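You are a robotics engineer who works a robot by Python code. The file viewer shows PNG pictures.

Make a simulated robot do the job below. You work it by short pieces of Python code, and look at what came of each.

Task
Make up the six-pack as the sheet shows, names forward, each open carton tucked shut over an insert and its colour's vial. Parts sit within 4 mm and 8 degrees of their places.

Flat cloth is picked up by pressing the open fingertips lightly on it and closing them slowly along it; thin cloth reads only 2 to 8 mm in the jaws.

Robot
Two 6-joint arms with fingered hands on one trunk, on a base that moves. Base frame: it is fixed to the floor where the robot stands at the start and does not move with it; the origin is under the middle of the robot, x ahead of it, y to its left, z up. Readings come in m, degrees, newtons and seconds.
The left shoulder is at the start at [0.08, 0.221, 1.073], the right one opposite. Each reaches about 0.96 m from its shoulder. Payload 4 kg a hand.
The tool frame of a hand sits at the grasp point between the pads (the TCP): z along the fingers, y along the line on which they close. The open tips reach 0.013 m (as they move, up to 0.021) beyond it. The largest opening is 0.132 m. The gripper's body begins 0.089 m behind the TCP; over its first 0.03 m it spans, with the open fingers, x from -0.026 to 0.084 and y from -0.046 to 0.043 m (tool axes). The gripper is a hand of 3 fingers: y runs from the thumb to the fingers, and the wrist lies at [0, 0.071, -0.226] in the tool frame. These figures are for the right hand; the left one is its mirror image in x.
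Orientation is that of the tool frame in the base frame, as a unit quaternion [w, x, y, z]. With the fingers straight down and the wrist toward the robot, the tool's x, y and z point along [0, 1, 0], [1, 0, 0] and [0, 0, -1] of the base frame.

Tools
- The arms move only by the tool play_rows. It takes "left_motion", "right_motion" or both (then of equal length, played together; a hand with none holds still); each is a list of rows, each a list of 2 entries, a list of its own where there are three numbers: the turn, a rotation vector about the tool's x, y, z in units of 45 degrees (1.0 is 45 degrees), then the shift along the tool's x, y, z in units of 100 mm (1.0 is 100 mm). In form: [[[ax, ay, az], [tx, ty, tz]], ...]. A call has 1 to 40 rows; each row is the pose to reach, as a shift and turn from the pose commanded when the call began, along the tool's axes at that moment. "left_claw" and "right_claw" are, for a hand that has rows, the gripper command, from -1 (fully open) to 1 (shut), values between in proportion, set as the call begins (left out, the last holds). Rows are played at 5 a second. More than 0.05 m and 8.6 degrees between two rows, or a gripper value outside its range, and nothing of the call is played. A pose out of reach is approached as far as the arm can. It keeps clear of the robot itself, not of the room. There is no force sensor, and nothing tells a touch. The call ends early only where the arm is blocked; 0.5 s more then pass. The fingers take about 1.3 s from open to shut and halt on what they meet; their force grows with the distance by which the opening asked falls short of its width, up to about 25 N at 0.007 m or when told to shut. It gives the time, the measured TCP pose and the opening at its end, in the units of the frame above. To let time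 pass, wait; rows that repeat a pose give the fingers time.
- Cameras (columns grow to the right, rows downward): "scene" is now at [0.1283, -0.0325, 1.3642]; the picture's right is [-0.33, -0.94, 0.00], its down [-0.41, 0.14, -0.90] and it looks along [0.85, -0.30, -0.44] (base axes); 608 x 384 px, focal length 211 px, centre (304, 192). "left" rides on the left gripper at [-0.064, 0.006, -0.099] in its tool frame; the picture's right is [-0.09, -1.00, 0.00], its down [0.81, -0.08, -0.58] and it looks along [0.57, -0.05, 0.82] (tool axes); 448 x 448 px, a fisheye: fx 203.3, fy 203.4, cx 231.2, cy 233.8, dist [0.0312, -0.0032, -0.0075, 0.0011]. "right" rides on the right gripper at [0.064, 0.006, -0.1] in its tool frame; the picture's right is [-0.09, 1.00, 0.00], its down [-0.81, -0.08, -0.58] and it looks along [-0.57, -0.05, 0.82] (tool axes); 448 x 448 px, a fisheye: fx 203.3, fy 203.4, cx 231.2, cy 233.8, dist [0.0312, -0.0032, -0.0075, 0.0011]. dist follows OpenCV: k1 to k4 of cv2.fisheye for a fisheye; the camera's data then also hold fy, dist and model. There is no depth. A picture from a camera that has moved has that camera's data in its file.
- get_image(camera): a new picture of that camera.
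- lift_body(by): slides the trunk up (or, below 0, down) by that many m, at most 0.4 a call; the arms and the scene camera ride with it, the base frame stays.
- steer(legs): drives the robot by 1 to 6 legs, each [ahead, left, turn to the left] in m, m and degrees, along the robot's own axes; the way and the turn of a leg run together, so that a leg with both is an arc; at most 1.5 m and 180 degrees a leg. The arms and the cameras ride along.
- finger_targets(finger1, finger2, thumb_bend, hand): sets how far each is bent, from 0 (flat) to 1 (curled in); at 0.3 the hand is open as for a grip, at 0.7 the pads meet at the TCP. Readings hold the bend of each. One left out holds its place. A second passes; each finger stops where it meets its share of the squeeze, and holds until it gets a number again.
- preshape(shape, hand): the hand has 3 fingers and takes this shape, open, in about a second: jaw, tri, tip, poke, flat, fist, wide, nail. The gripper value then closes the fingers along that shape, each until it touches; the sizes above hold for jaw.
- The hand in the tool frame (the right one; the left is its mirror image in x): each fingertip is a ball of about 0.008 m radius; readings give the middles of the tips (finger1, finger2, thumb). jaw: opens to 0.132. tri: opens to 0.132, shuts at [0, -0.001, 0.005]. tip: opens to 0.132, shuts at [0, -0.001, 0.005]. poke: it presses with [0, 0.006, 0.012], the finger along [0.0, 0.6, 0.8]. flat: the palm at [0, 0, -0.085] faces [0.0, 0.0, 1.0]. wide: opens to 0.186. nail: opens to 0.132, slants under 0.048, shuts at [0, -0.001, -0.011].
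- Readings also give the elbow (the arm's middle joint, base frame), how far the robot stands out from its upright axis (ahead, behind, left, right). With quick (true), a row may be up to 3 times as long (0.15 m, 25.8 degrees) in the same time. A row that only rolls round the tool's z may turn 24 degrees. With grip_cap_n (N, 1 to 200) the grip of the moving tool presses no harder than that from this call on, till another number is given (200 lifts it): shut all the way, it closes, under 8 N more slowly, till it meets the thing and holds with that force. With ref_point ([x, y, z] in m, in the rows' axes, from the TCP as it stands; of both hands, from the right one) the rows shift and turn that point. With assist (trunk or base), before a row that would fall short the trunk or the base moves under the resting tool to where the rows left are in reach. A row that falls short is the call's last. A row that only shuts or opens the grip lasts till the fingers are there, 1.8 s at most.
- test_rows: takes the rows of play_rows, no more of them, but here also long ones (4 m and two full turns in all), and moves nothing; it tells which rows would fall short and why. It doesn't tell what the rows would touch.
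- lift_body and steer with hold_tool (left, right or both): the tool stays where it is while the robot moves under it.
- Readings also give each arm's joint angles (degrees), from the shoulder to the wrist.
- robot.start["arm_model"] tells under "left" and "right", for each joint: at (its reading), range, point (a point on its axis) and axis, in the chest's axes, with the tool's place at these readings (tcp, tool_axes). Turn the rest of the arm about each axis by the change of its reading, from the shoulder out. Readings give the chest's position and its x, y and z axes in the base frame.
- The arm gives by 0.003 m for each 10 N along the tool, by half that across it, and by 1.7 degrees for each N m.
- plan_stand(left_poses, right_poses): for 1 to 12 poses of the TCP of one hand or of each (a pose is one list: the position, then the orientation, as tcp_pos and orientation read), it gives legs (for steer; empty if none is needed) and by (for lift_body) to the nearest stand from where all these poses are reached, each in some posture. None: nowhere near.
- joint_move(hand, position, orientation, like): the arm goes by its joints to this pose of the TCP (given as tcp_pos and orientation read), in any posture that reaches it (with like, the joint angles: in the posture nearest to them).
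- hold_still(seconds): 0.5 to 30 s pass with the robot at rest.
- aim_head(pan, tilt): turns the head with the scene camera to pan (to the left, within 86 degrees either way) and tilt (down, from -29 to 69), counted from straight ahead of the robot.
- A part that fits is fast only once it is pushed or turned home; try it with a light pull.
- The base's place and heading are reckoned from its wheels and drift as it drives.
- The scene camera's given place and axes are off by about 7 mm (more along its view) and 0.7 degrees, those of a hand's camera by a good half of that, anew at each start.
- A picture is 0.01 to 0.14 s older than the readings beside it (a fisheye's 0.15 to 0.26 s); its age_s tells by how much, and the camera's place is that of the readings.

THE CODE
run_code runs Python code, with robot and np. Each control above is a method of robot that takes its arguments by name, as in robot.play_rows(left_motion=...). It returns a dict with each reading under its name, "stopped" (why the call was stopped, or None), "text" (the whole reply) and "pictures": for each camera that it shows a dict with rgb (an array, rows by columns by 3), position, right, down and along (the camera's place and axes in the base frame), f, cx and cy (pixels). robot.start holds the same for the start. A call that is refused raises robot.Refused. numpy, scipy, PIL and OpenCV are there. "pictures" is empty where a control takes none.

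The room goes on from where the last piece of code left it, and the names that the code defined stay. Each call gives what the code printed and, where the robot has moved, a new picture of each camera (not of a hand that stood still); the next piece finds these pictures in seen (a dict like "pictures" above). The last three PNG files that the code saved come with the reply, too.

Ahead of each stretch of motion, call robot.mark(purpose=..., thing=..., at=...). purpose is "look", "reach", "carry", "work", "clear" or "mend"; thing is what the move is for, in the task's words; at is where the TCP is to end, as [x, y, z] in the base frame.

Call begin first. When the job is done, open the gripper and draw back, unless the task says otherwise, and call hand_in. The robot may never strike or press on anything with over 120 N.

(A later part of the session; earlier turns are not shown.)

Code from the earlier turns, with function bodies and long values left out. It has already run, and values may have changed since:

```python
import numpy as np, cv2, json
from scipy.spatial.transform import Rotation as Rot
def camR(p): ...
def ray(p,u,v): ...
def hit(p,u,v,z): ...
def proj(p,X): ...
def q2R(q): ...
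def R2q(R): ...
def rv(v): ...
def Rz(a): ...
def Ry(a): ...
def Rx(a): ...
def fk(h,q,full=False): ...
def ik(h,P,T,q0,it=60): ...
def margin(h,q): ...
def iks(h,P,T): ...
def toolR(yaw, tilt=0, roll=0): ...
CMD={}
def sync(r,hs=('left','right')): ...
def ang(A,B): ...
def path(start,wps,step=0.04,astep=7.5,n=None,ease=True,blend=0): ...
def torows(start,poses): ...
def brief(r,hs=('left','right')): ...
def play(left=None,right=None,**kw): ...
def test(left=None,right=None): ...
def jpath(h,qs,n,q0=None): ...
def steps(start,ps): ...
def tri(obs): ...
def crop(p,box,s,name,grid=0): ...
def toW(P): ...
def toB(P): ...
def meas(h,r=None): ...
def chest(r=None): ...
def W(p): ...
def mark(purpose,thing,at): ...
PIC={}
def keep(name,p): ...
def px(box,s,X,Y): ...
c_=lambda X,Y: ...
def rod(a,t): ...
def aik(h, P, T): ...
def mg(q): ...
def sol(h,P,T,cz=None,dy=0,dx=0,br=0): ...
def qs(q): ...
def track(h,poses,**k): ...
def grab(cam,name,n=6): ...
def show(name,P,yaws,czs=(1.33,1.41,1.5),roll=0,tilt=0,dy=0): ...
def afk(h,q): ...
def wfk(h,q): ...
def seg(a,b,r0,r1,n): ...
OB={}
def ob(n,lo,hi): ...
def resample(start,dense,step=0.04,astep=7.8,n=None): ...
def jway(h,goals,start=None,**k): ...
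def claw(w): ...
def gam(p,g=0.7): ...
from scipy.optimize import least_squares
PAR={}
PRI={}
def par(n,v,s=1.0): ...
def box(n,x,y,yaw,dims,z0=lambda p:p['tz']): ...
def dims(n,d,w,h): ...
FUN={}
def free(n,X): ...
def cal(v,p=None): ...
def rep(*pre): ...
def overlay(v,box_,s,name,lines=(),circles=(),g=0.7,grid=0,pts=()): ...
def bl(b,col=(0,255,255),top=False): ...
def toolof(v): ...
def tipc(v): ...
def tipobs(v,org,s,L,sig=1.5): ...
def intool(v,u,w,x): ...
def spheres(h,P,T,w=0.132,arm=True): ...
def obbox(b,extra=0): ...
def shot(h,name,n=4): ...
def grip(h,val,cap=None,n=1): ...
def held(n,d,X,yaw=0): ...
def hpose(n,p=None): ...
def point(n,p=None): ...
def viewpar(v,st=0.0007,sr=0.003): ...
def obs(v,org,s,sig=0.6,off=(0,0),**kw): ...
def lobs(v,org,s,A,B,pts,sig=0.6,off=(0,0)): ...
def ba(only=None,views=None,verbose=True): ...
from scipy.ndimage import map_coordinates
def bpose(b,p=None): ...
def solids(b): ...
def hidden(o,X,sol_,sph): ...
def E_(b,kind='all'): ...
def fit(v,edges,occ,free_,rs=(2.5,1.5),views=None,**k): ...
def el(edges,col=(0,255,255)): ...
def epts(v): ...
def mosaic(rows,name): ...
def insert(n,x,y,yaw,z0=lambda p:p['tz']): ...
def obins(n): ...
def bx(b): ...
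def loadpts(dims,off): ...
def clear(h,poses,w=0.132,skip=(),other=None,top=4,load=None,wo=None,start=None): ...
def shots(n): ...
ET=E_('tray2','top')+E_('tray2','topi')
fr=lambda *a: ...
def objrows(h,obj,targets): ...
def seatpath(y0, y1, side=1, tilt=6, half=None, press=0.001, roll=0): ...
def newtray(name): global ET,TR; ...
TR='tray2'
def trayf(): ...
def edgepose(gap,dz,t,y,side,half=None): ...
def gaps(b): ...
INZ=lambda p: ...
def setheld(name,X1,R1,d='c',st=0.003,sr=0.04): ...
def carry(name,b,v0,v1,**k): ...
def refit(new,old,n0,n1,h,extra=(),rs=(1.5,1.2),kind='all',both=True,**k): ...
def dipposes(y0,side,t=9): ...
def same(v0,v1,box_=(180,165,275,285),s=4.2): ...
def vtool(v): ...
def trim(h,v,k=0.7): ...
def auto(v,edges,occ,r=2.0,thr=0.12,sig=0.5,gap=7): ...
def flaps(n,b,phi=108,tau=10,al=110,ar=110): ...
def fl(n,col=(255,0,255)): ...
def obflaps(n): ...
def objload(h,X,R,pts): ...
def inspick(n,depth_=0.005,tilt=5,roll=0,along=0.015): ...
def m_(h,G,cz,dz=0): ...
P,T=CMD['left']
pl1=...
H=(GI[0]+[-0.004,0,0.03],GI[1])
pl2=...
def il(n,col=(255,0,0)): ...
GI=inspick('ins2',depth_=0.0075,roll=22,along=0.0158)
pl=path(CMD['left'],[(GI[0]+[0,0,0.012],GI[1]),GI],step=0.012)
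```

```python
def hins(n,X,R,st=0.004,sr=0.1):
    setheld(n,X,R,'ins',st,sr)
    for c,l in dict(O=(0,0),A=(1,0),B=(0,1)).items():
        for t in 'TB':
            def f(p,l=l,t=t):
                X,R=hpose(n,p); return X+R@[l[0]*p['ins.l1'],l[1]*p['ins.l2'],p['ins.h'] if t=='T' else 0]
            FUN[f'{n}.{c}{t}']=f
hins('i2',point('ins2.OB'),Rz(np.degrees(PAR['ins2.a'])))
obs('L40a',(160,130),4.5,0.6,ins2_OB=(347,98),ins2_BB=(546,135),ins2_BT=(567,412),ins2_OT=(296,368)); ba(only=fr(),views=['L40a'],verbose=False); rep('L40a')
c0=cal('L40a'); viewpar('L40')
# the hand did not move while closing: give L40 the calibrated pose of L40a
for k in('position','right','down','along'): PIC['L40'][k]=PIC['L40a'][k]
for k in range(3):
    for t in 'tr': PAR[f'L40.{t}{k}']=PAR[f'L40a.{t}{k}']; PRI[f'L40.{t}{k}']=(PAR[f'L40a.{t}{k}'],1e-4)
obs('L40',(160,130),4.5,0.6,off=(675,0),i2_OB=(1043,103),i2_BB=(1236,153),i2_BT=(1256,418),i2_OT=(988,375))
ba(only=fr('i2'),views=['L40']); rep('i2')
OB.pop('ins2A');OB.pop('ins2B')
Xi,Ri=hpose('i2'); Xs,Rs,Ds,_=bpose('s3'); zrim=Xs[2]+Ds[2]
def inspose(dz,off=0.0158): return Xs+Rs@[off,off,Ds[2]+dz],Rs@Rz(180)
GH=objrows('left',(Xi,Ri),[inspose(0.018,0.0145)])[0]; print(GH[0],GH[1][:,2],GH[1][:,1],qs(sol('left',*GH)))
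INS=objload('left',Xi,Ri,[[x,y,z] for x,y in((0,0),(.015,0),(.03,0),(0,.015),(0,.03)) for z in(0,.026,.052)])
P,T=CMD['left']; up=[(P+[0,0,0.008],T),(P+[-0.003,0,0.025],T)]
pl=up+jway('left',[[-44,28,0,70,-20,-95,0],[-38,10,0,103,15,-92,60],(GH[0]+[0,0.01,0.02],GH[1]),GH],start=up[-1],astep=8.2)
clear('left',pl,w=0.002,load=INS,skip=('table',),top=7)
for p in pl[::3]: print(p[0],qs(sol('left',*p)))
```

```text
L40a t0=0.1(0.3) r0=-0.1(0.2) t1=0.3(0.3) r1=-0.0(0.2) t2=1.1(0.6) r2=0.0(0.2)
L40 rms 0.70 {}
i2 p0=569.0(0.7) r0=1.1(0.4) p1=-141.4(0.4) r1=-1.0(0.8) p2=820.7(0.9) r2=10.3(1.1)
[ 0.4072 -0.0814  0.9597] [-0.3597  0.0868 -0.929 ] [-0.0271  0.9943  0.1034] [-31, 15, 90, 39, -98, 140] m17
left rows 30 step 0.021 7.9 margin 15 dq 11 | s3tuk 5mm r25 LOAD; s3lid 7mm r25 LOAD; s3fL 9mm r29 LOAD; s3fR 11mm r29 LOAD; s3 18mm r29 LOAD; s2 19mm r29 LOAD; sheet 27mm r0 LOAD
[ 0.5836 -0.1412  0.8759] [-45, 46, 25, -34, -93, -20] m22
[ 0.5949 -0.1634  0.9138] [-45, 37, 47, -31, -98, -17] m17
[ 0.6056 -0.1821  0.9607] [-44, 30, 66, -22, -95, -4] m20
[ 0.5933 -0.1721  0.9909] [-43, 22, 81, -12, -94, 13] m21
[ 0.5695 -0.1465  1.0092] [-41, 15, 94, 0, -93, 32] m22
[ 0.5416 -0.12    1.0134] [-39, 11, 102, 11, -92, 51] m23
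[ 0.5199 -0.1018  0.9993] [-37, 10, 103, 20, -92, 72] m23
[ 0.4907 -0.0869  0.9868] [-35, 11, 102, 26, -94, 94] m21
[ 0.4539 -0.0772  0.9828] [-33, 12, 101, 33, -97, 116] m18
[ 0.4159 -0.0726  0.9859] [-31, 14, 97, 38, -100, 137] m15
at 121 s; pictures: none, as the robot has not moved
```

```python
pl=up+jway('left',[[-42,28,0,72,-20,-95,0],[-32,9,0,106,15,-92,60],(GH[0]+[0.004,0.022,0.03],GH[1]),GH],start=up[-1],astep=8.2)
clear('left',pl,w=0.002,load=INS,skip=('table',),top=6)
mark('carry','insert',GH[0]-[0,0,0.038])
r=play(left=pl); shot('left','L41')
for r_ in(4,2):
    auto('L41',E_('table','top')+ET+[e for b in('s1b','s2','s5','s6') for e in E_(b,'tv')],[TR,'s1b','s5','s6','s3','s2'],r=r_); ba(only=fr(),views=['L41'],verbose=False)
rep('L41')
c0,c1=cal('L40'),cal('L41'); D_=camR(c1)@camR(c0).T; hins('i2b',c1['position']+D_@(Xi-c0['position']),D_@Ri)
overlay('L41',(160,80,330,280),6,'a.png',il('i2b')+bl('s3',top=True)+fl('gf')+bl('s2',top=True),g=0.6,grid=10)
```

```text
left rows 30 step 0.028 8.1 margin 12 dq 11 | s3fL 9mm r29 LOAD; s3fR 11mm r29 LOAD; s3lid 11mm r29 LOAD; s3tuk 18mm r26 LOAD; s3 18mm r29 LOAD; s2 19mm r29 LOAD
t 128.0 stopped None chest [0.2799, -0.0064, 1.4724]
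  left [ 0.4061 -0.0799  0.9591] err mm [-1.1  1.5 -0.6] deg 0.3 w 0.0001 q [-31.6, 15.1, 0.0, 91.0, 39.1, -98.0, 140.1]
L41 t0=-0.0(0.3) r0=-0.3(0.1) t1=1.1(0.3) r1=-0.1(0.1) t2=-1.5(0.2) r2=-0.1(0.1)
at 128 s; pictures: scene, left, a.png
```

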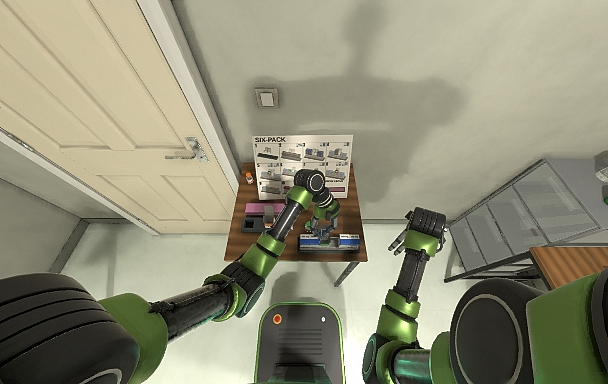

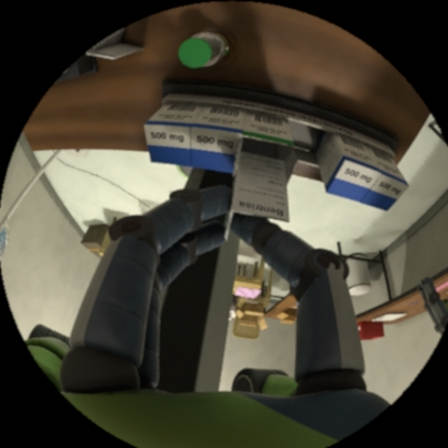

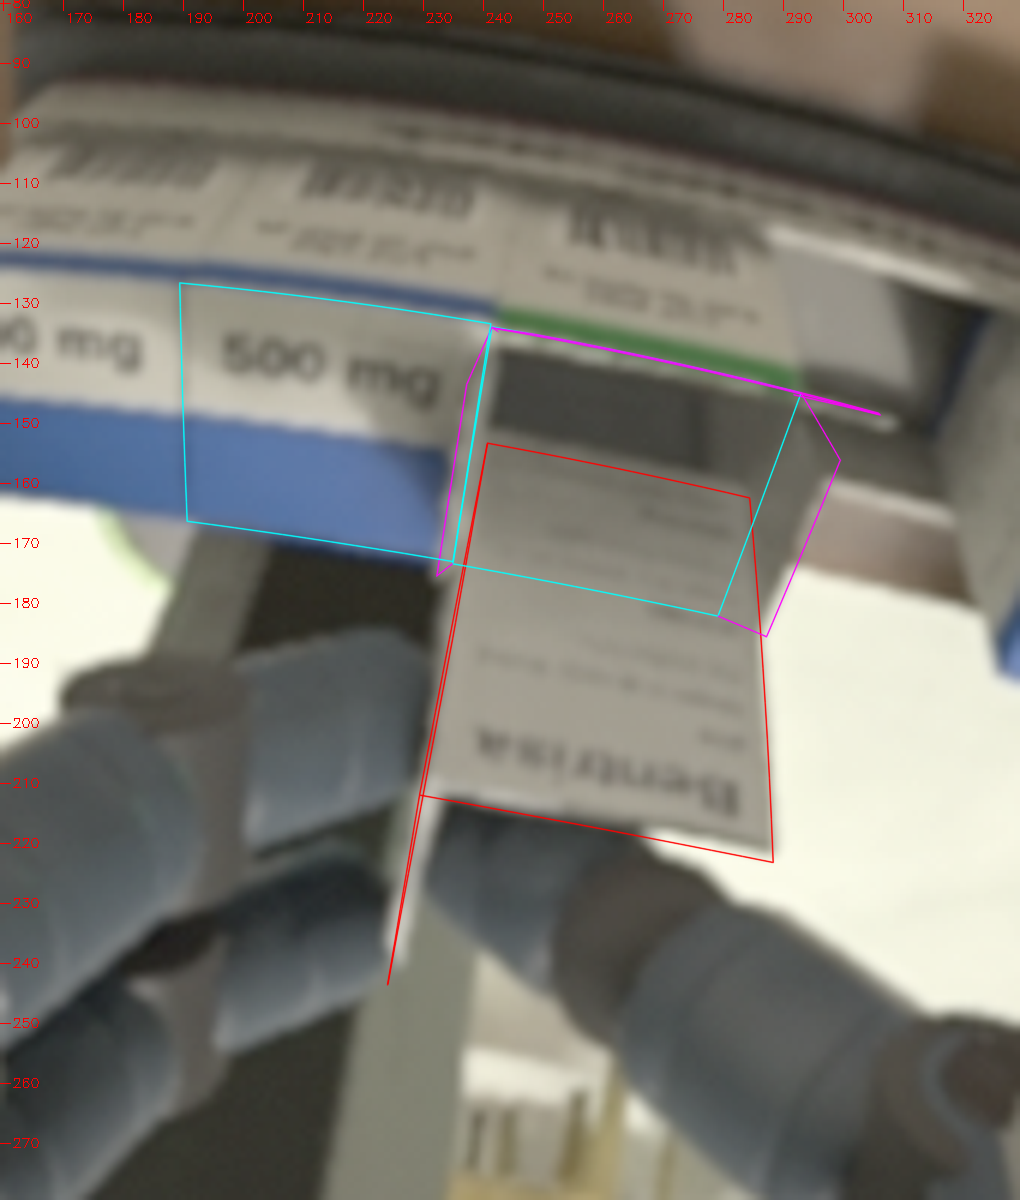

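```python
X,R=hpose('i2b'); hins('i2b',X,R,0.0015,0.03)
obs('L41',(160,80),6,0.6,i2b_OB=(490,443),i2b_BB=(744,495),i2b_BT=(772,856),i2b_OT=(424,797),i2b_AT=(393,968))
ba(only=fr('i2b'),views=['L41'],verbose=False); X,R=hpose('i2b'); print(Rs.T@(X-Xs)-[0,0,Ds[2]],np.degrees(Rot.from_matrix(R@Rz(180).T@Rs.T).as_rotvec()))
pl=objrows('left',(X,R),[inspose(0.010,0.0145),inspose(0.001,0.0145),inspose(-0.007,0.015),inspose(-0.014,0.0156),inspose(-0.019,0.0158)])
clear('left',pl,w=0.002,skip=('table',),top=4)
r=play(left=pl); shot('left','L42')
for r_ in(4,2):
    auto('L42',E_('table','top')+ET+[e for b in('s1b','s2','s5','s6') for e in E_(b,'tv')],[TR,'s1b','s5','s6','s3','s2'],r=r_); ba(only=fr(),views=['L42'],verbose=False)
c0,c1=cal('L41'),cal('L42'); D_=camR(c1)@camR(c0).T; hins('i2c',c1['position']+D_@(X-c0['position']),D_@R); print(Rs.T@(hpose('i2c')[0]-Xs)-[0,0,Ds[2]])
overlay('L42',(170,110,340,290),5.5,'a.png',il('i2c')+bl('s3',top=True)+fl('gf'),g=0.6,grid=10)
```

```text
[0.0136 0.017  0.0173] [ 0.348  -0.7474 -0.2882]
left rows 5 step 0.009 0.9 margin 18 dq 1 | s3fL 2mm r4 f; s3lid 9mm r4 f; s2 13mm r4 f; s3 14mm r4 f
t 129.4 stopped None chest [0.28, -0.0063, 1.4724]
  left [ 0.4089 -0.0816  0.9238] err mm [-1.1  0.8  0.2] deg 0.3 w 0.0001 q [-31.2, 14.9, 0.0, 84.9, 39.4, -93.2, 136.4]
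[ 0.0156  0.0153 -0.0187]
at 129 s; pictures: scene, left, a.png
```

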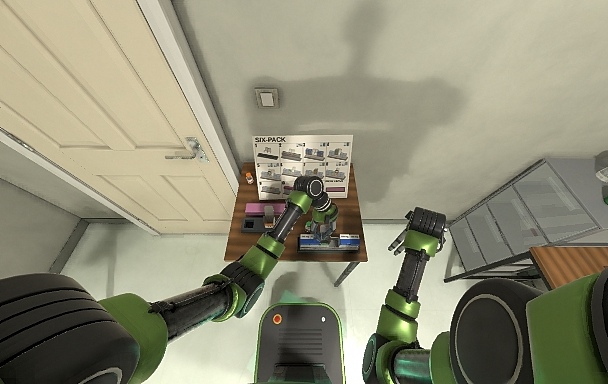

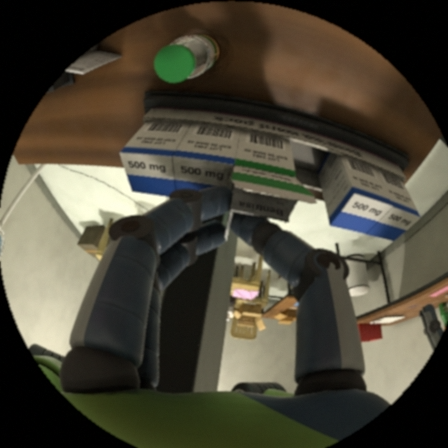

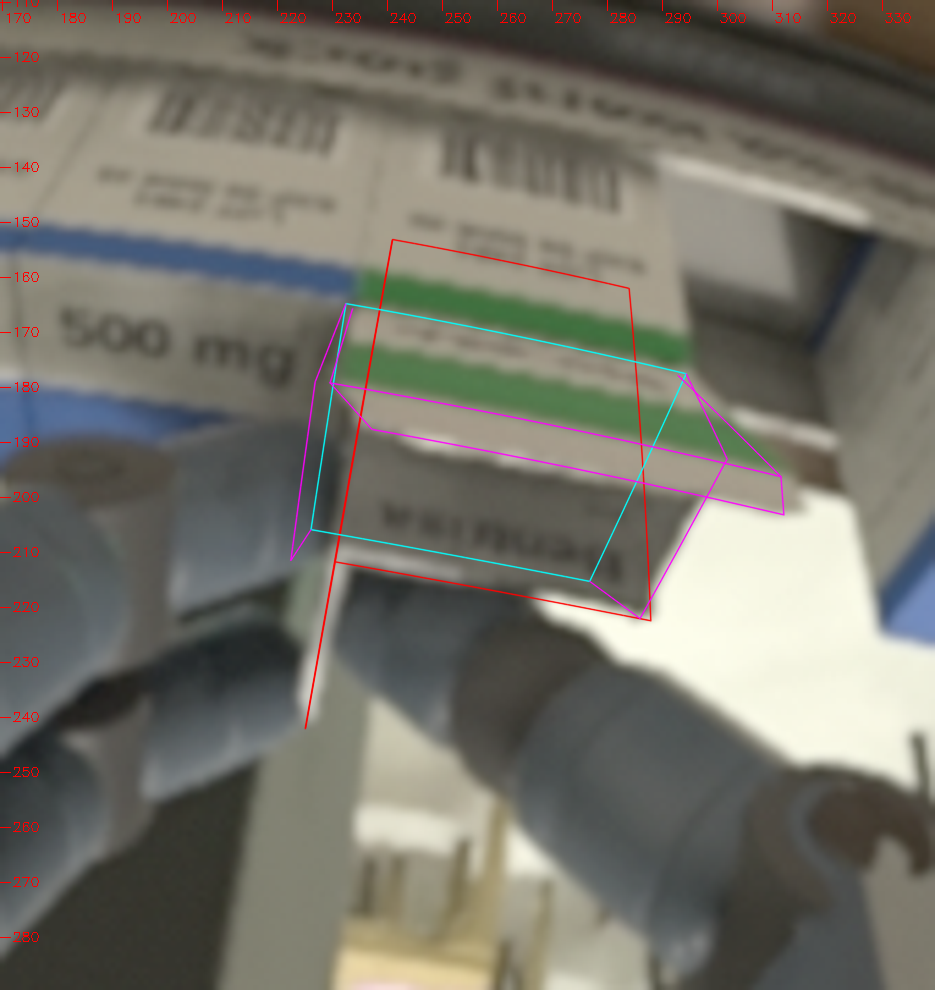

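```python
mark('clear','insert',[0.39,-0.075,0.965])
r=play(left=[CMD['left']]*2,left_claw=claw(0.016))
P,T=CMD['left']
pl=path(CMD['left'],[(P+[-0.003,0.003,0.02],toolR(91,4,14)),([0.385,-0.075,0.962],toolR(95,0,-8))],step=0.02,blend=0.8); clear('left',pl,w=0.016,skip=('table',))
r=play(left=pl,left_claw=claw(0.045)); shot('left','L43',8)
SS=['s1b','s2','s5','s6']
def reg(v,extra=(),rs=(4,2)):
    for r_ in rs:
        auto(v,E_('table','top')+ET+[e for b in SS for e in E_(b,'tv')]+[e for b in extra for e in E_(b)],[TR,'s3']+SS+list(extra),r=r_); ba(only=fr(),views=[v],verbose=False)
    rep(v)
reg('L43',['lid'])
insert('i3',0.408+0.0158,-0.0975+0.0158,180,lambda p:INZ(p)+0.001)
overlay('L43',(200,90,330,210),9,'a.png',il('i3')+bl('s3',top=True)+fl('gf'),g=0.5,grid=10)
crop(gam(PIC['L43'],0.5),(200,90,330,210),9,'b.png',10)
```

```text
t 131.2 stopped None chest [0.28, -0.0063, 1.4723]
  left [ 0.4088 -0.0816  0.9234] err mm [-1.2  0.8 -0.2] deg 0.3 w 0.0158 q [-31.2, 14.8, 0.0, 84.9, 39.4, -93.1, 136.4]
left rows 6 step 0.012 6.1 margin 22 dq 7 | s3fL 15mm r0 f; s3lid 19mm r0 f; s3tuk 22mm r0 f; s2 23mm r0 f
t 133.0 stopped None chest [0.2796, -0.0059, 1.4723]
  left [ 0.3862 -0.0755  0.96  ] err mm [ 1.2 -0.5 -2. ] deg 0.2 w 0.0447 q [-40.3, -3.3, 0.0, 114.8, 22.7, -77.3, 134.2]
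L43 t0=-1.1(0.3) r0=-0.1(0.1) t1=-2.2(0.3) r1=0.2(0.1) t2=-0.2(0.3) r2=-0.1(0.1)
at 133 s; pictures: scene, left, a.png, b.png
```

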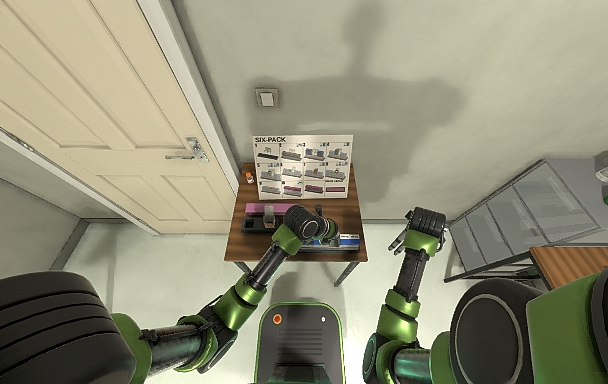

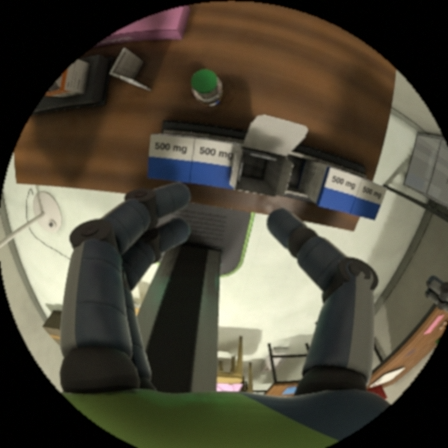

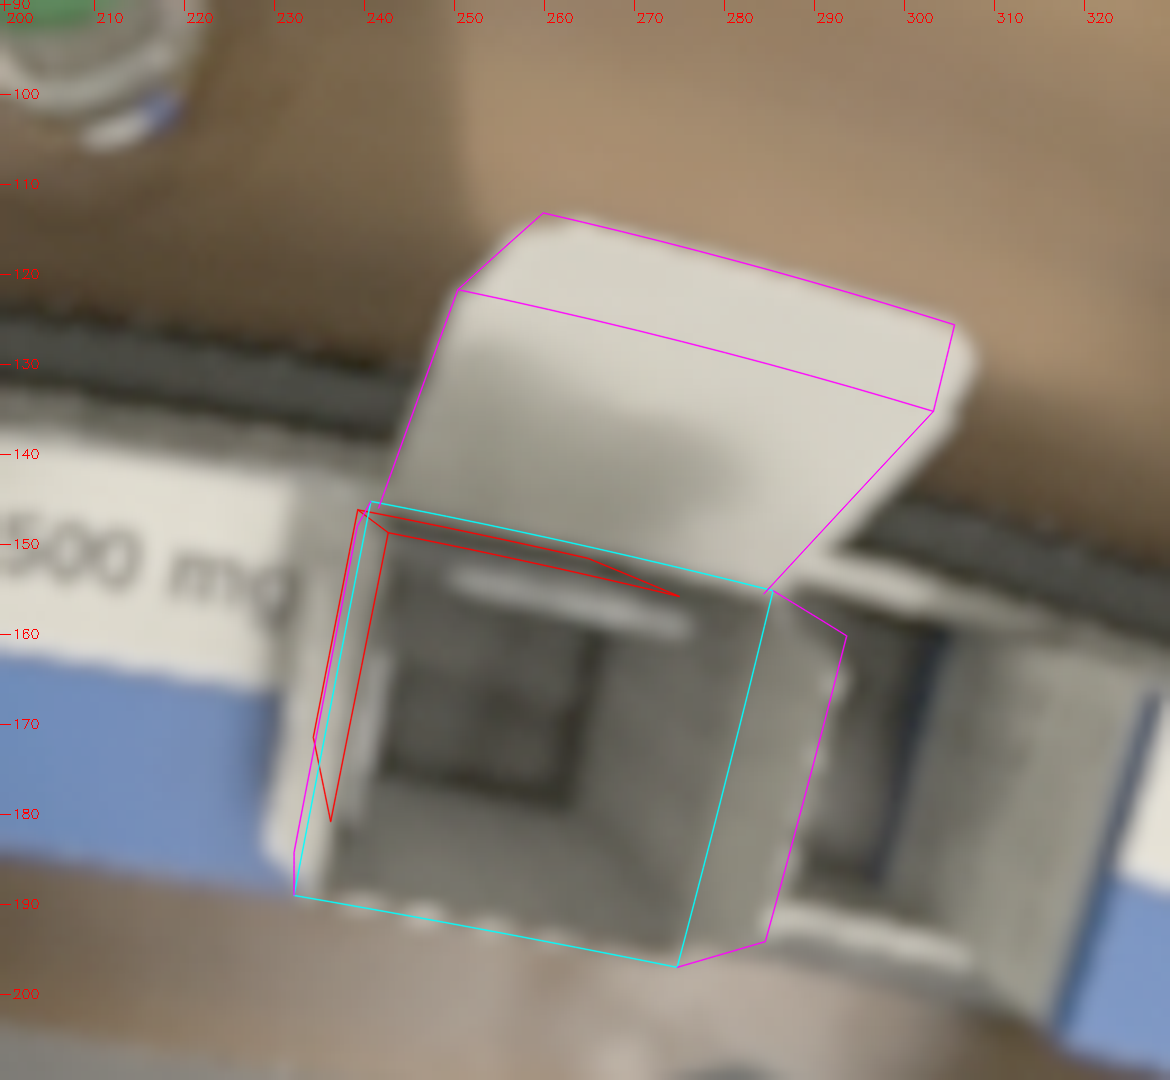

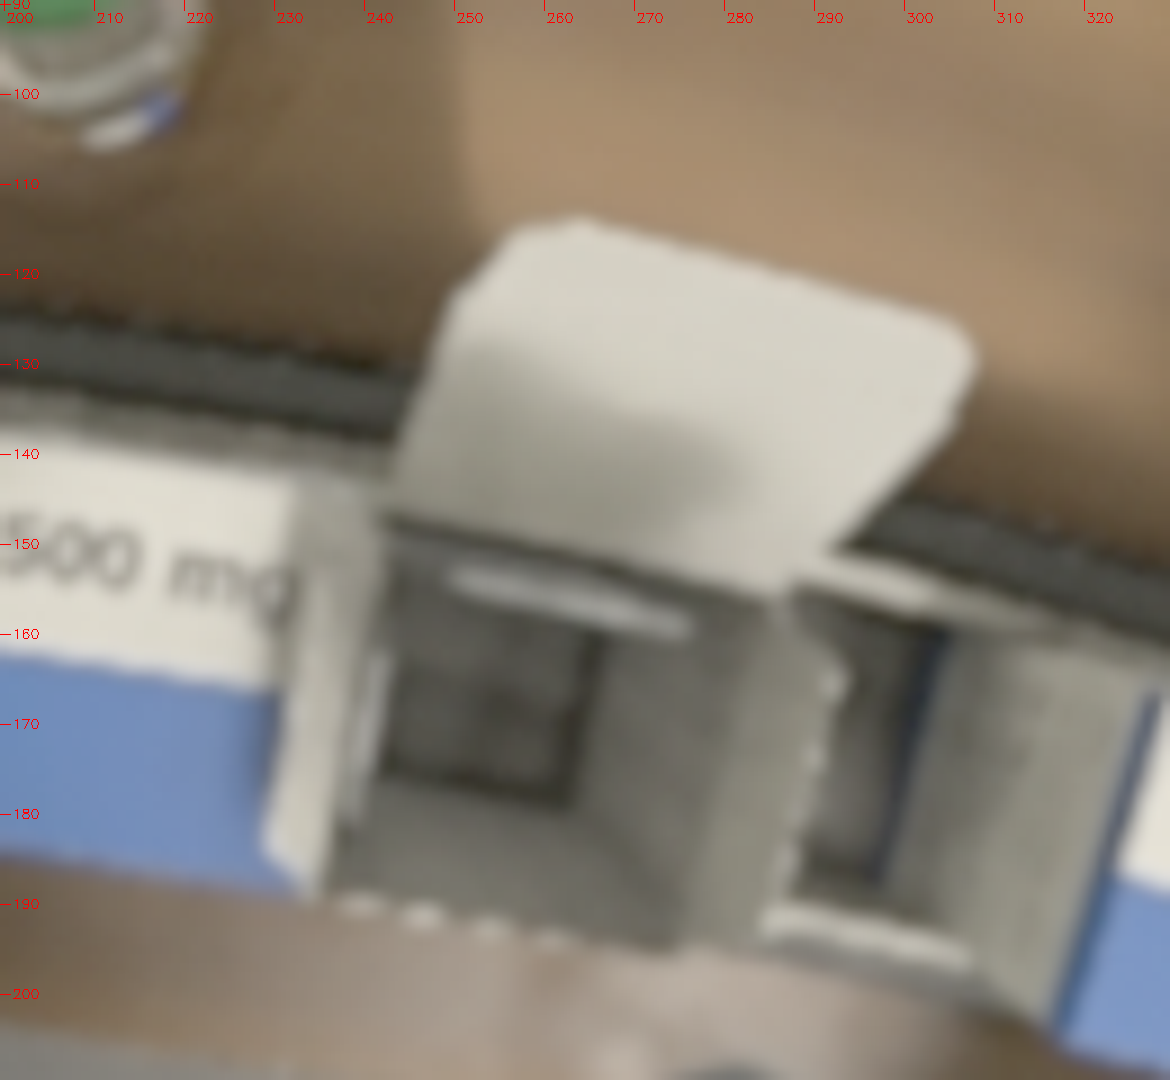

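```python
obs('L43',(200,90),9,0.6,i3_BT=(690,630),i3_AT=(350,820)); lobs('L43',(200,90),9,'i3.OT','i3.BT',[(455,574),(570,602)]); lobs('L43',(200,90),9,'i3.OT','i3.AT',[(382,660),(368,740)])
obs('L43',(200,90),9,0.6,gf_fLF=(265,848)); ba(only=fr('i3'),views=['L43'],verbose=False); rep('i3'); print(point('i3.OT')-bpose('s3')[0])
def ring(c,r,z,col=(0,255,255)):
    t=np.linspace(0,2*np.pi,25); P=np.c_[c[0]+r*np.cos(t),c[1]+r*np.sin(t),np.full(25,z)]; return [(a,b,col) for a,b in zip(P,P[1:])]
def vl(c,top,col=(0,255,255),H=0.057): return ring(c,0.0102,top,col)+ring(c,0.0102,top-0.007,col)+ring(c,0.0145,top-H+0.001,(255,0,255))+ring(c,0.0145,top-0.02,(255,0,255))
gc=point('gcap')
def around(v,X,hw,s,**k):
    u=proj(cal(v),X)[0].astype(int); return overlay(v,(u[0]-hw,u[1]-hw,u[0]+hw,u[1]+hw),s,None,**k)
mosaic([[around('R11',gc-[0,0,0.028],35,7,lines=vl(gc,gc[2])),around('R8',gc-[0,0,0.028],35,7,lines=vl(gc,gc[2])),around('L38',gc-[0,0,0.028],35,7,lines=vl(gc,gc[2]))],[around('L15',gc-[0,0,0.022],49,5,lines=vl(gc,gc[2])),around('L24',gc-[0,0,0.022],49,5,lines=vl(gc,gc[2])),around('R4',gc-[0,0,0.028],35,7,lines=vl(gc,gc[2]))]],'a.png')
```

```text
i3 x=421.8(0.5) y=-84.1(0.4) a=178.1(1.2)
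[0.0138 0.0134 0.0529]
at 133 s; pictures: a.png
```

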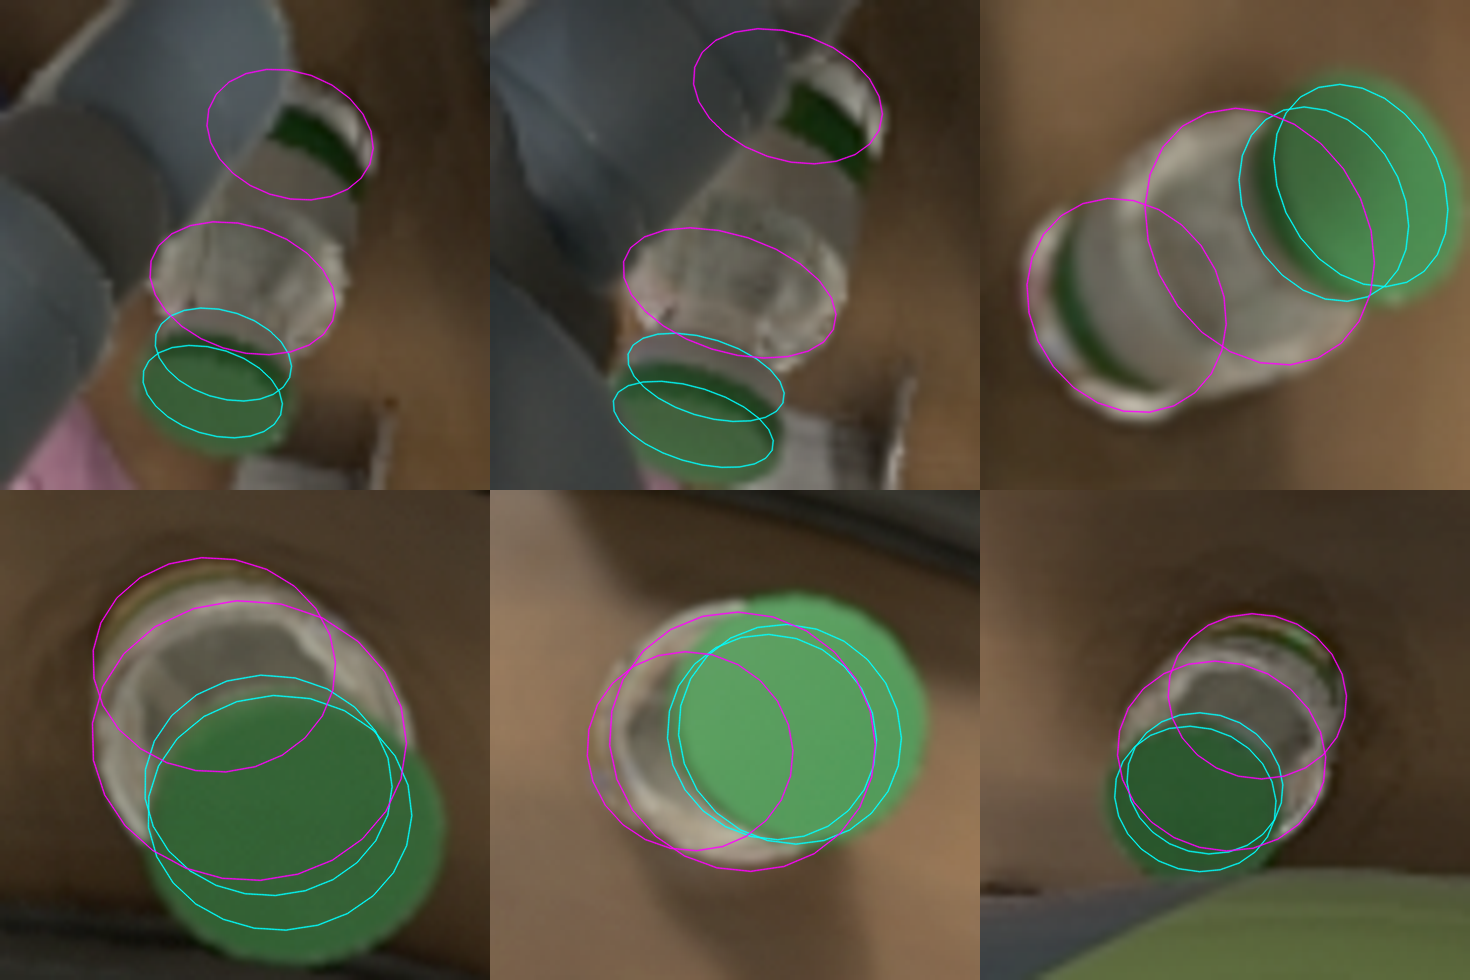

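```python
def capcontour(v,X,kind):
    p=cal(v); u=proj(p,X)[0]; im=(PIC[v]['rgb'].astype(float)/255)**2.2
    f=(im[...,1]-0.5*(im[...,0]+im[...,2]) if kind=='g' else im[...,0]-im[...,2]-0.3*im[...,1])/(im.sum(2)+0.03)
    rp=0.0115/np.linalg.norm(X-p['position'])*203; out=[]
    c=map_coordinates(f,[[u[1]],[u[0]]],order=1)[0]
    for t in np.linspace(0,2*np.pi,28,endpoint=False):
        rr=np.arange(0.2*rp,1.7*rp,0.2); P=u+rr[:,None]*[np.cos(t),np.sin(t)]
        if np.hypot(*(P[-1]-[231,234]))>228 or P[-1,1]>392: continue
        pr=map_coordinates(f,[P[:,1],P[:,0]],order=1); bg=np.min(pr[-6:]); th=(np.median(pr[:8])+bg)/2
        if np.median(pr[:8])-bg<0.5*c: continue
        i=np.argmax(pr<th)
        if i>0: out.append(P[i-1]+(P[i]-P[i-1])*(pr[i-1]-th)/(pr[i-1]-pr[i]))
    return np.array(out)
def capres(v,pts,c,top,R_,th):
    p=cal(v); t=np.linspace(0,2*np.pi,60,endpoint=False)
    U=proj(p,np.vstack([np.c_[c[0]+R_*np.cos(t),c[1]+R_*np.sin(t),np.full(60,z)] for z in(top,top-th)]))
    from scipy.spatial import ConvexHull
    E=ConvexHull(U).equations; return (pts@E[:,:2].T+E[:,2]).max(1)
V=['R11','R8','L38','L15','L24','R4','L13','L41','L42','L43','L35']
X=point('gcap')+[0,0,0.001]; CP={v:capcontour(v,X,'g') for v in V}
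s=least_squares(lambda x:np.concatenate([capres(v,CP[v],x[:2],x[2],x[3],x[4]) for v in V if len(CP[v])]),[X[0],X[1],0.879,0.0113,0.004],x_scale=0.001,loss='soft_l1',f_scale=0.5)
print(s.x,{v:round(float(np.sqrt(np.mean(capres(v,CP[v],s.x[:2],*s.x[2:])**2))),2) for v in V if len(CP[v])})
GV=s.x[:3].copy(); CAPR=s.x[3]; CAPT=s.x[4]; VH=GV[2]-PAR['tz']; print('height',VH)
def vl(c,top,col=(0,255,255),Rb=0.015): return ring(c,CAPR,top,col)+ring(c,CAPR,top-CAPT,col)+ring(c,Rb,top-VH+0.001,(255,0,255))+ring(c,Rb,top-0.022,(255,0,255))
mosaic([[around(v,GV-[0,0,0.028],35,7,lines=vl(GV,GV[2])) for v in('R11','R9','L38')]],'a.png')
```

```text
[ 0.4789 -0.0374  0.8791  0.0112  0.0032] {'R11': 0.41, 'R8': 1.09, 'L38': 0.48, 'L15': 0.69, 'L24': 1.81, 'R4': 0.61, 'L13': 0.51, 'L41': 0.55, 'L42': 0.92, 'L43': 0.39, 'L35': 0.42}
height 0.059490270336312934
at 133 s; pictures: a.png
```

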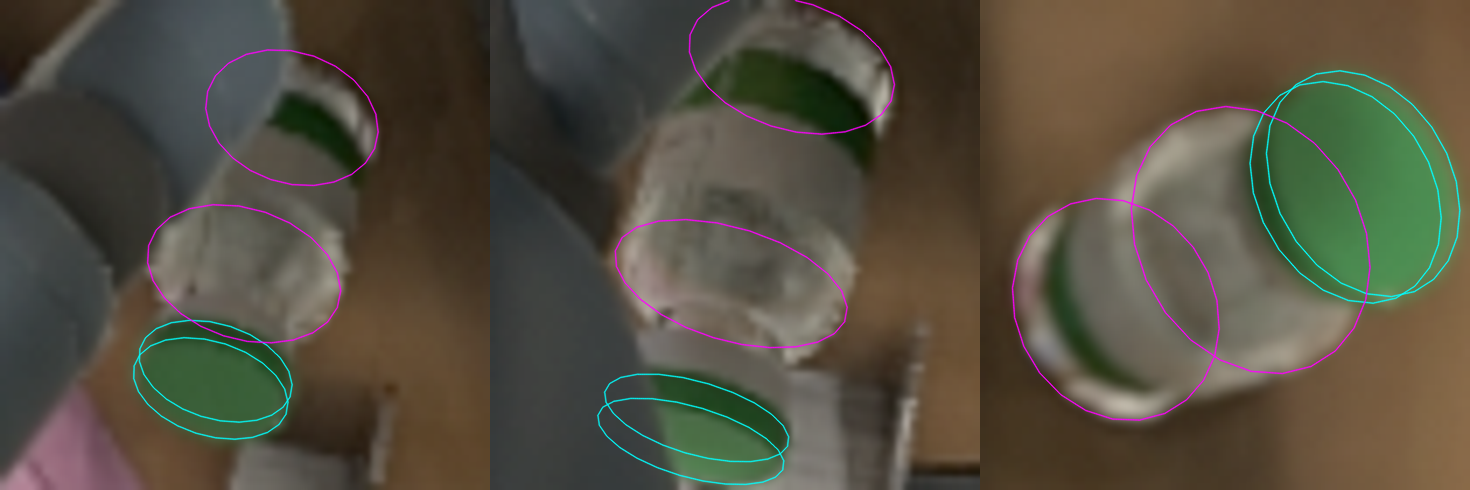

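```python
trim('left','L43',0.6); PAR['gf.aL']=np.radians(120); obflaps('gf')
def vialpick(V_,yaw,tilt=2): T=toolR(yaw,tilt); return np.array(V_)-[0,0,0.0045]-T@[0,0.0022,0.0045],T
GVp=vialpick(GV,92); print(GVp[0])
pl=path(CMD['left'],[([0.43,-0.05,0.963],toolR(94,1,-3)),(GVp[0]+[0.001,0.006,0.07],GVp[1]),(GVp[0]+[0,0,0.03],GVp[1]),GVp],step=0.025,blend=0.7)
clear('left',pl,w=0.045,skip=('table',),top=5)
mark('reach','green vial',GVp[0])
r=play(left=pl); shot('left','L44'); reg('L44',['lid'])
P,T=vtool('L44'); print('cap top in tool',T.T@(GV-P))
overlay('L44',(150,130,320,290),5,'a.png',vl(GV,GV[2]),tipc('L44'))
```

```text
trim left [ 1.3  0.3 -1.7] [-0.36  0.14  0.15]
[ 0.479  -0.0398  0.879 ]
left rows 9 step 0.022 2.2 margin 27 dq 4 | gvial 4mm r8 f; s3tuk 8mm r3 th; s3lid 19mm r3 th; ins1A 27mm r8 f; s1b 30mm r8 f
t 135.3 stopped None chest [0.2799, -0.006, 1.4723]
  left [ 0.4787 -0.0391  0.8771] err mm [-0.3  0.7 -1.9] deg 0.2 w 0.0447 q [-26.4, 8.8, 0.0, 87.6, 33.5, -78.1, 116.6]
L44 t0=-0.1(0.2) r0=-0.0(0.1) t1=-1.4(0.3) r1=0.0(0.1) t2=-0.2(0.1) r2=-0.2(0.0)
cap top in tool [ 0.0006  0.0011 -0.0012]
at 135 s; pictures: scene, left, a.png
```

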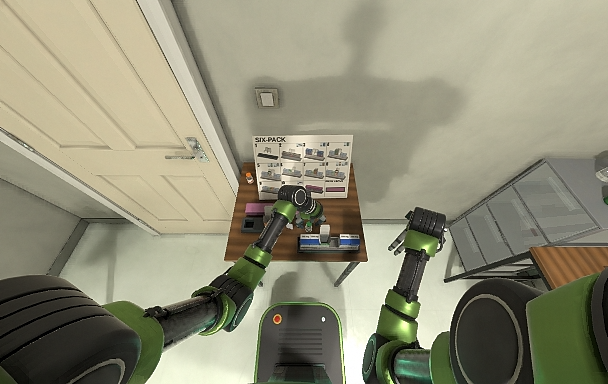

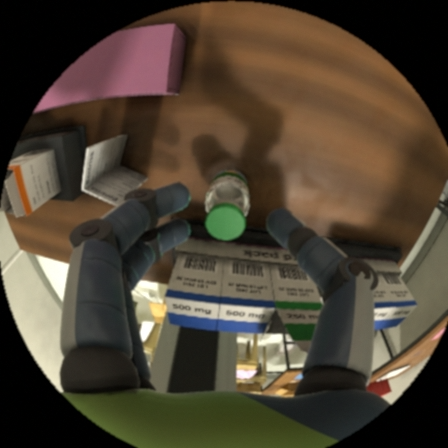

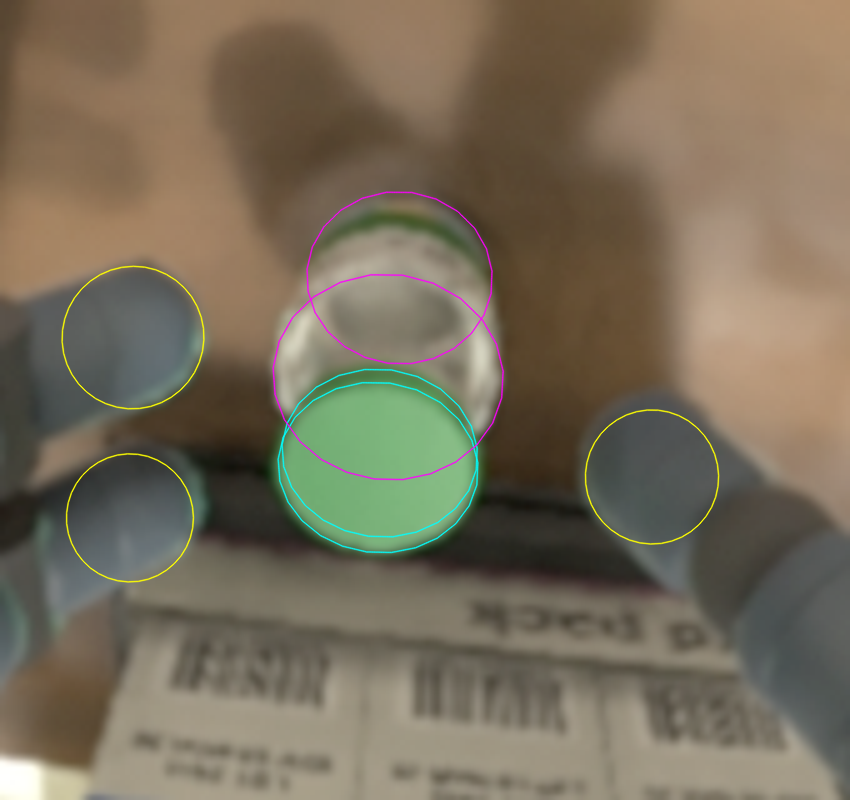

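```python
r=grip('left',1,10); shot('left','L45')
def vialfit(v,X0,R0,kind='g'):
    # cap-top centre from the cap outline, depth held by a prior
    pts=capcontour(v,X0,kind)
    s=least_squares(lambda x:np.r_[capres(v,pts,x[:2],x[2],CAPR,CAPT)/0.7,(x[2]-X0[2])/0.0007],X0,x_scale=0.001,loss='soft_l1'); return s.x
reg('L45',['lid']); Xv=vialfit('L45',GV,np.eye(3)); P,T=vtool('L45'); VT=T.T@(Xv-P); VR=T.T.copy(); print('cap',Xv-GV,'in tool',VT)
OB.pop('gvial')
VP=[[0.015*np.cos(a),0.015*np.sin(a),z] for a in np.linspace(0,6.28,8,endpoint=False) for z in(0,0.02,0.04)]
Xb=Xv-[0,0,VH]; LOADV=objload('left',Xb,np.eye(3),VP)
def vpose(x,y,dz,tilt=0,dirn=45):
    Xs,Rs,Ds,_=bpose(CUR); d=np.radians(dirn); return Xs+Rs@[x,y,Ds[2]+dz],rv(np.radians(tilt)*np.array([-np.sin(d),np.cos(d),0]))
CUR='s3'
GH=objrows('left',(Xb,np.eye(3)),[vpose(-0.001,-0.001,0.008)])[0]; P,T=CMD['left']; print(GH[0])
pl=path(CMD['left'],[(P+[0,0,0.06],T),(P+[-0.02,0,0.096],T),([0.412,-0.052,0.977],T),(GH[0]+[0,0.004,0.014],T),GH],step=0.025,blend=0.6)
clear('left',pl,w=0.02,load=LOADV,skip=('table',),top=6)
mark('carry','green vial',GH[0]-[0,0,0.044])
r=play(left=pl); shot('left','L46'); reg('L46')
P,T=vtool('L46'); Xv=P+T@VT; Rv=T@VR; print('vial bottom in carton',Xv-Rv@[0,0,VH]-bpose(CUR)[0]-[0,0,PAR['c.h']],Rv[:,2])
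def vl2(Xv,Rv):
    t=np.linspace(0,2*np.pi,25); o=[]
    for r_,z,col in((CAPR,0,(0,255,255)),(0.015,-VH+0.001,(255,0,255)),(0.015,-0.022,(255,0,255))):
        Q=np.c_[r_*np.cos(t),r_*np.sin(t),np.full(25,z)]@Rv.T+Xv; o+=[(a,b,col) for a,b in zip(Q,Q[1:])]
    return o
mosaic([[crop(gam(PIC['L45']),(175,130,295,260),5.5,None),overlay('L46',(175,130,295,260),5.5,None,vl2(Xv,Rv)+bl('s3',top=True)+il('i3'))]],'a.png')
```

```text
t 137.1 stopped None chest [0.28, -0.0061, 1.4723]
  left [ 0.4791 -0.0387  0.877 ] err mm [ 0.1  1.1 -2. ] deg 0.2 w 0.014 q [-26.3, 8.8, 0.0, 87.5, 33.5, -78.1, 116.6]
  tips [[-0.0121, 0.0163, 0.0052], [0.0123, 0.0182, 0.0057], [-0.0002, -0.0133, 0.0041]] [0.65, 0.64, 0.67]
L45 t0=-0.3(0.2) r0=0.0(0.1) t1=-1.4(0.3) r1=0.2(0.1) t2=0.6(0.1) r2=-0.2(0.0)
cap [-0.0004  0.003   0.0012] in tool [ 0.0009  0.004  -0.0032]
[ 0.4075 -0.1039  0.961 ]
left rows 10 step 0.024 0.0 margin 24 dq 4 | s3fR 6mm r9 LOAD; s3lid 7mm r9 LOAD; s3fL 8mm r9 LOAD; s3 8mm r9 LOAD; s2 10mm r9 LOAD; s3tuk 19mm r0 th
t 139.7 stopped None chest [0.2796, -0.0059, 1.4723]
  left [ 0.4078 -0.1057  0.9617] err mm [ 0.3 -1.8  0.7] deg 0.2 w 0.0118 q [-39.1, 6.8, 0.0, 104.4, 27.6, -84.6, 135.0]
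L46 t0=0.0(0.3) r0=-0.1(0.1) t1=-1.1(0.4) r1=-0.1(0.1) t2=-0.9(0.2) r2=-0.0(0.1)
vial bottom in carton [-0.0012 -0.0038  0.0122] [ 0.001  -0.0036  0.9999]
at 140 s; pictures: scene, left, a.png
```

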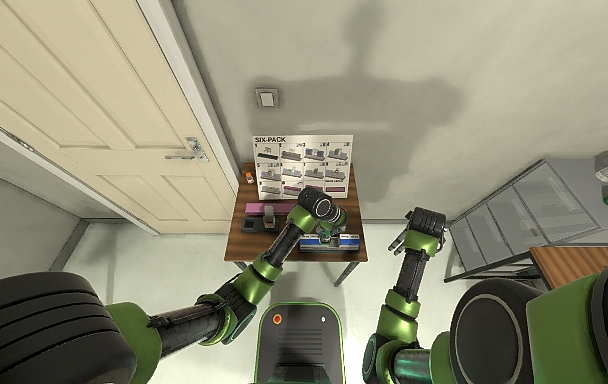

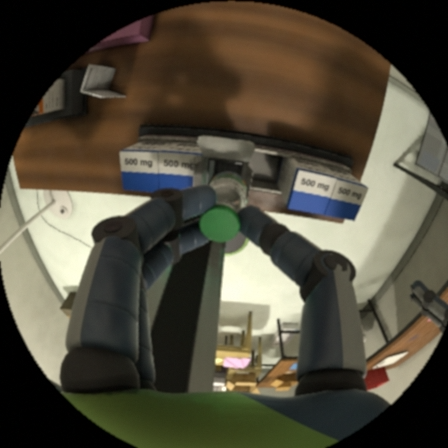

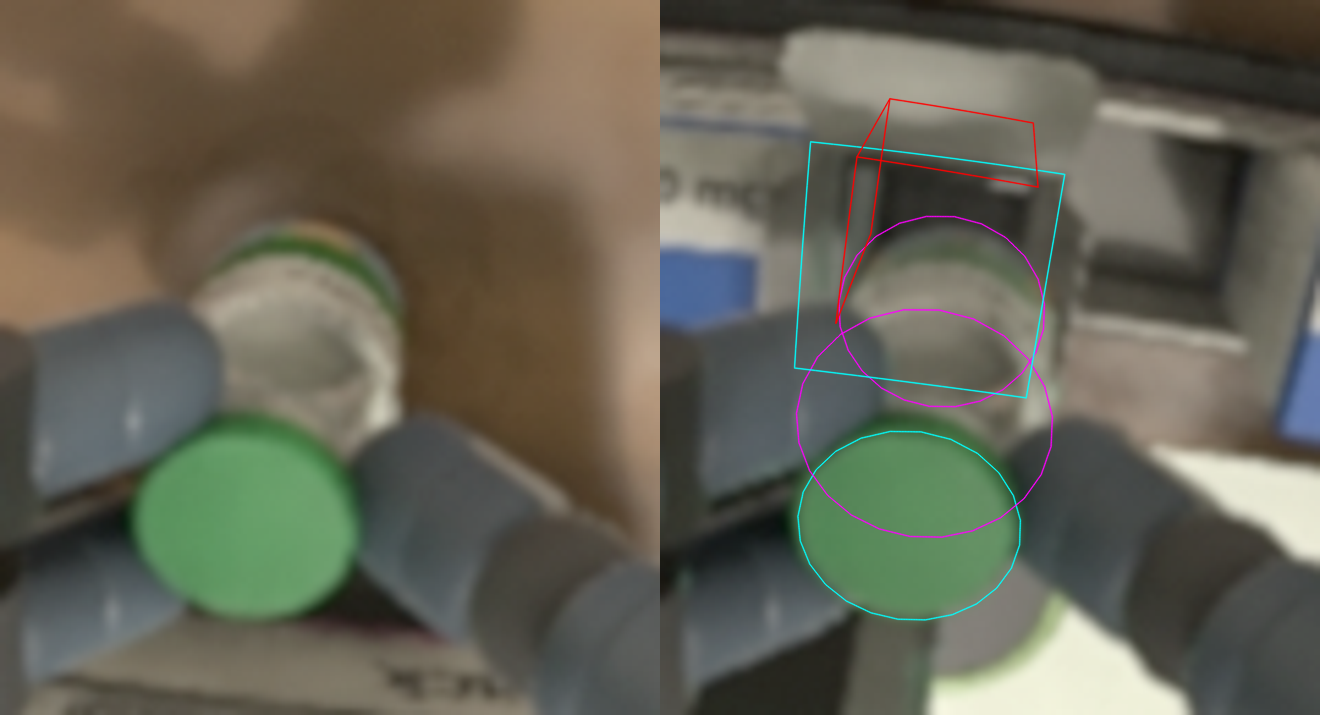

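```python
print(list(PIC.keys())[-12:])
crop(PIC['L46'],(0,0,448,448),2,'a.png')
u=proj(cal('L46'),Xv)[0]; print(u)
overlay('L46',(int(u[0]-70),int(u[1]-110),int(u[0]+70),int(u[1]+30)),7,'b.png',lines=vl2(Xv,Rv))
crop(gam(PIC['L46'],0.7),(int(u[0]-70),int(u[1]-110),int(u[0]+70),int(u[1]+30)),7,'c.png',grid=10)
```

```text
['L36', 'L37', 'L38', 'L39', 'L40a', 'L40', 'L41', 'L42', 'L43', 'L44', 'L45', 'L46']
[219.7221 225.9726]
at 140 s; pictures: a.png, b.png, c.png
```

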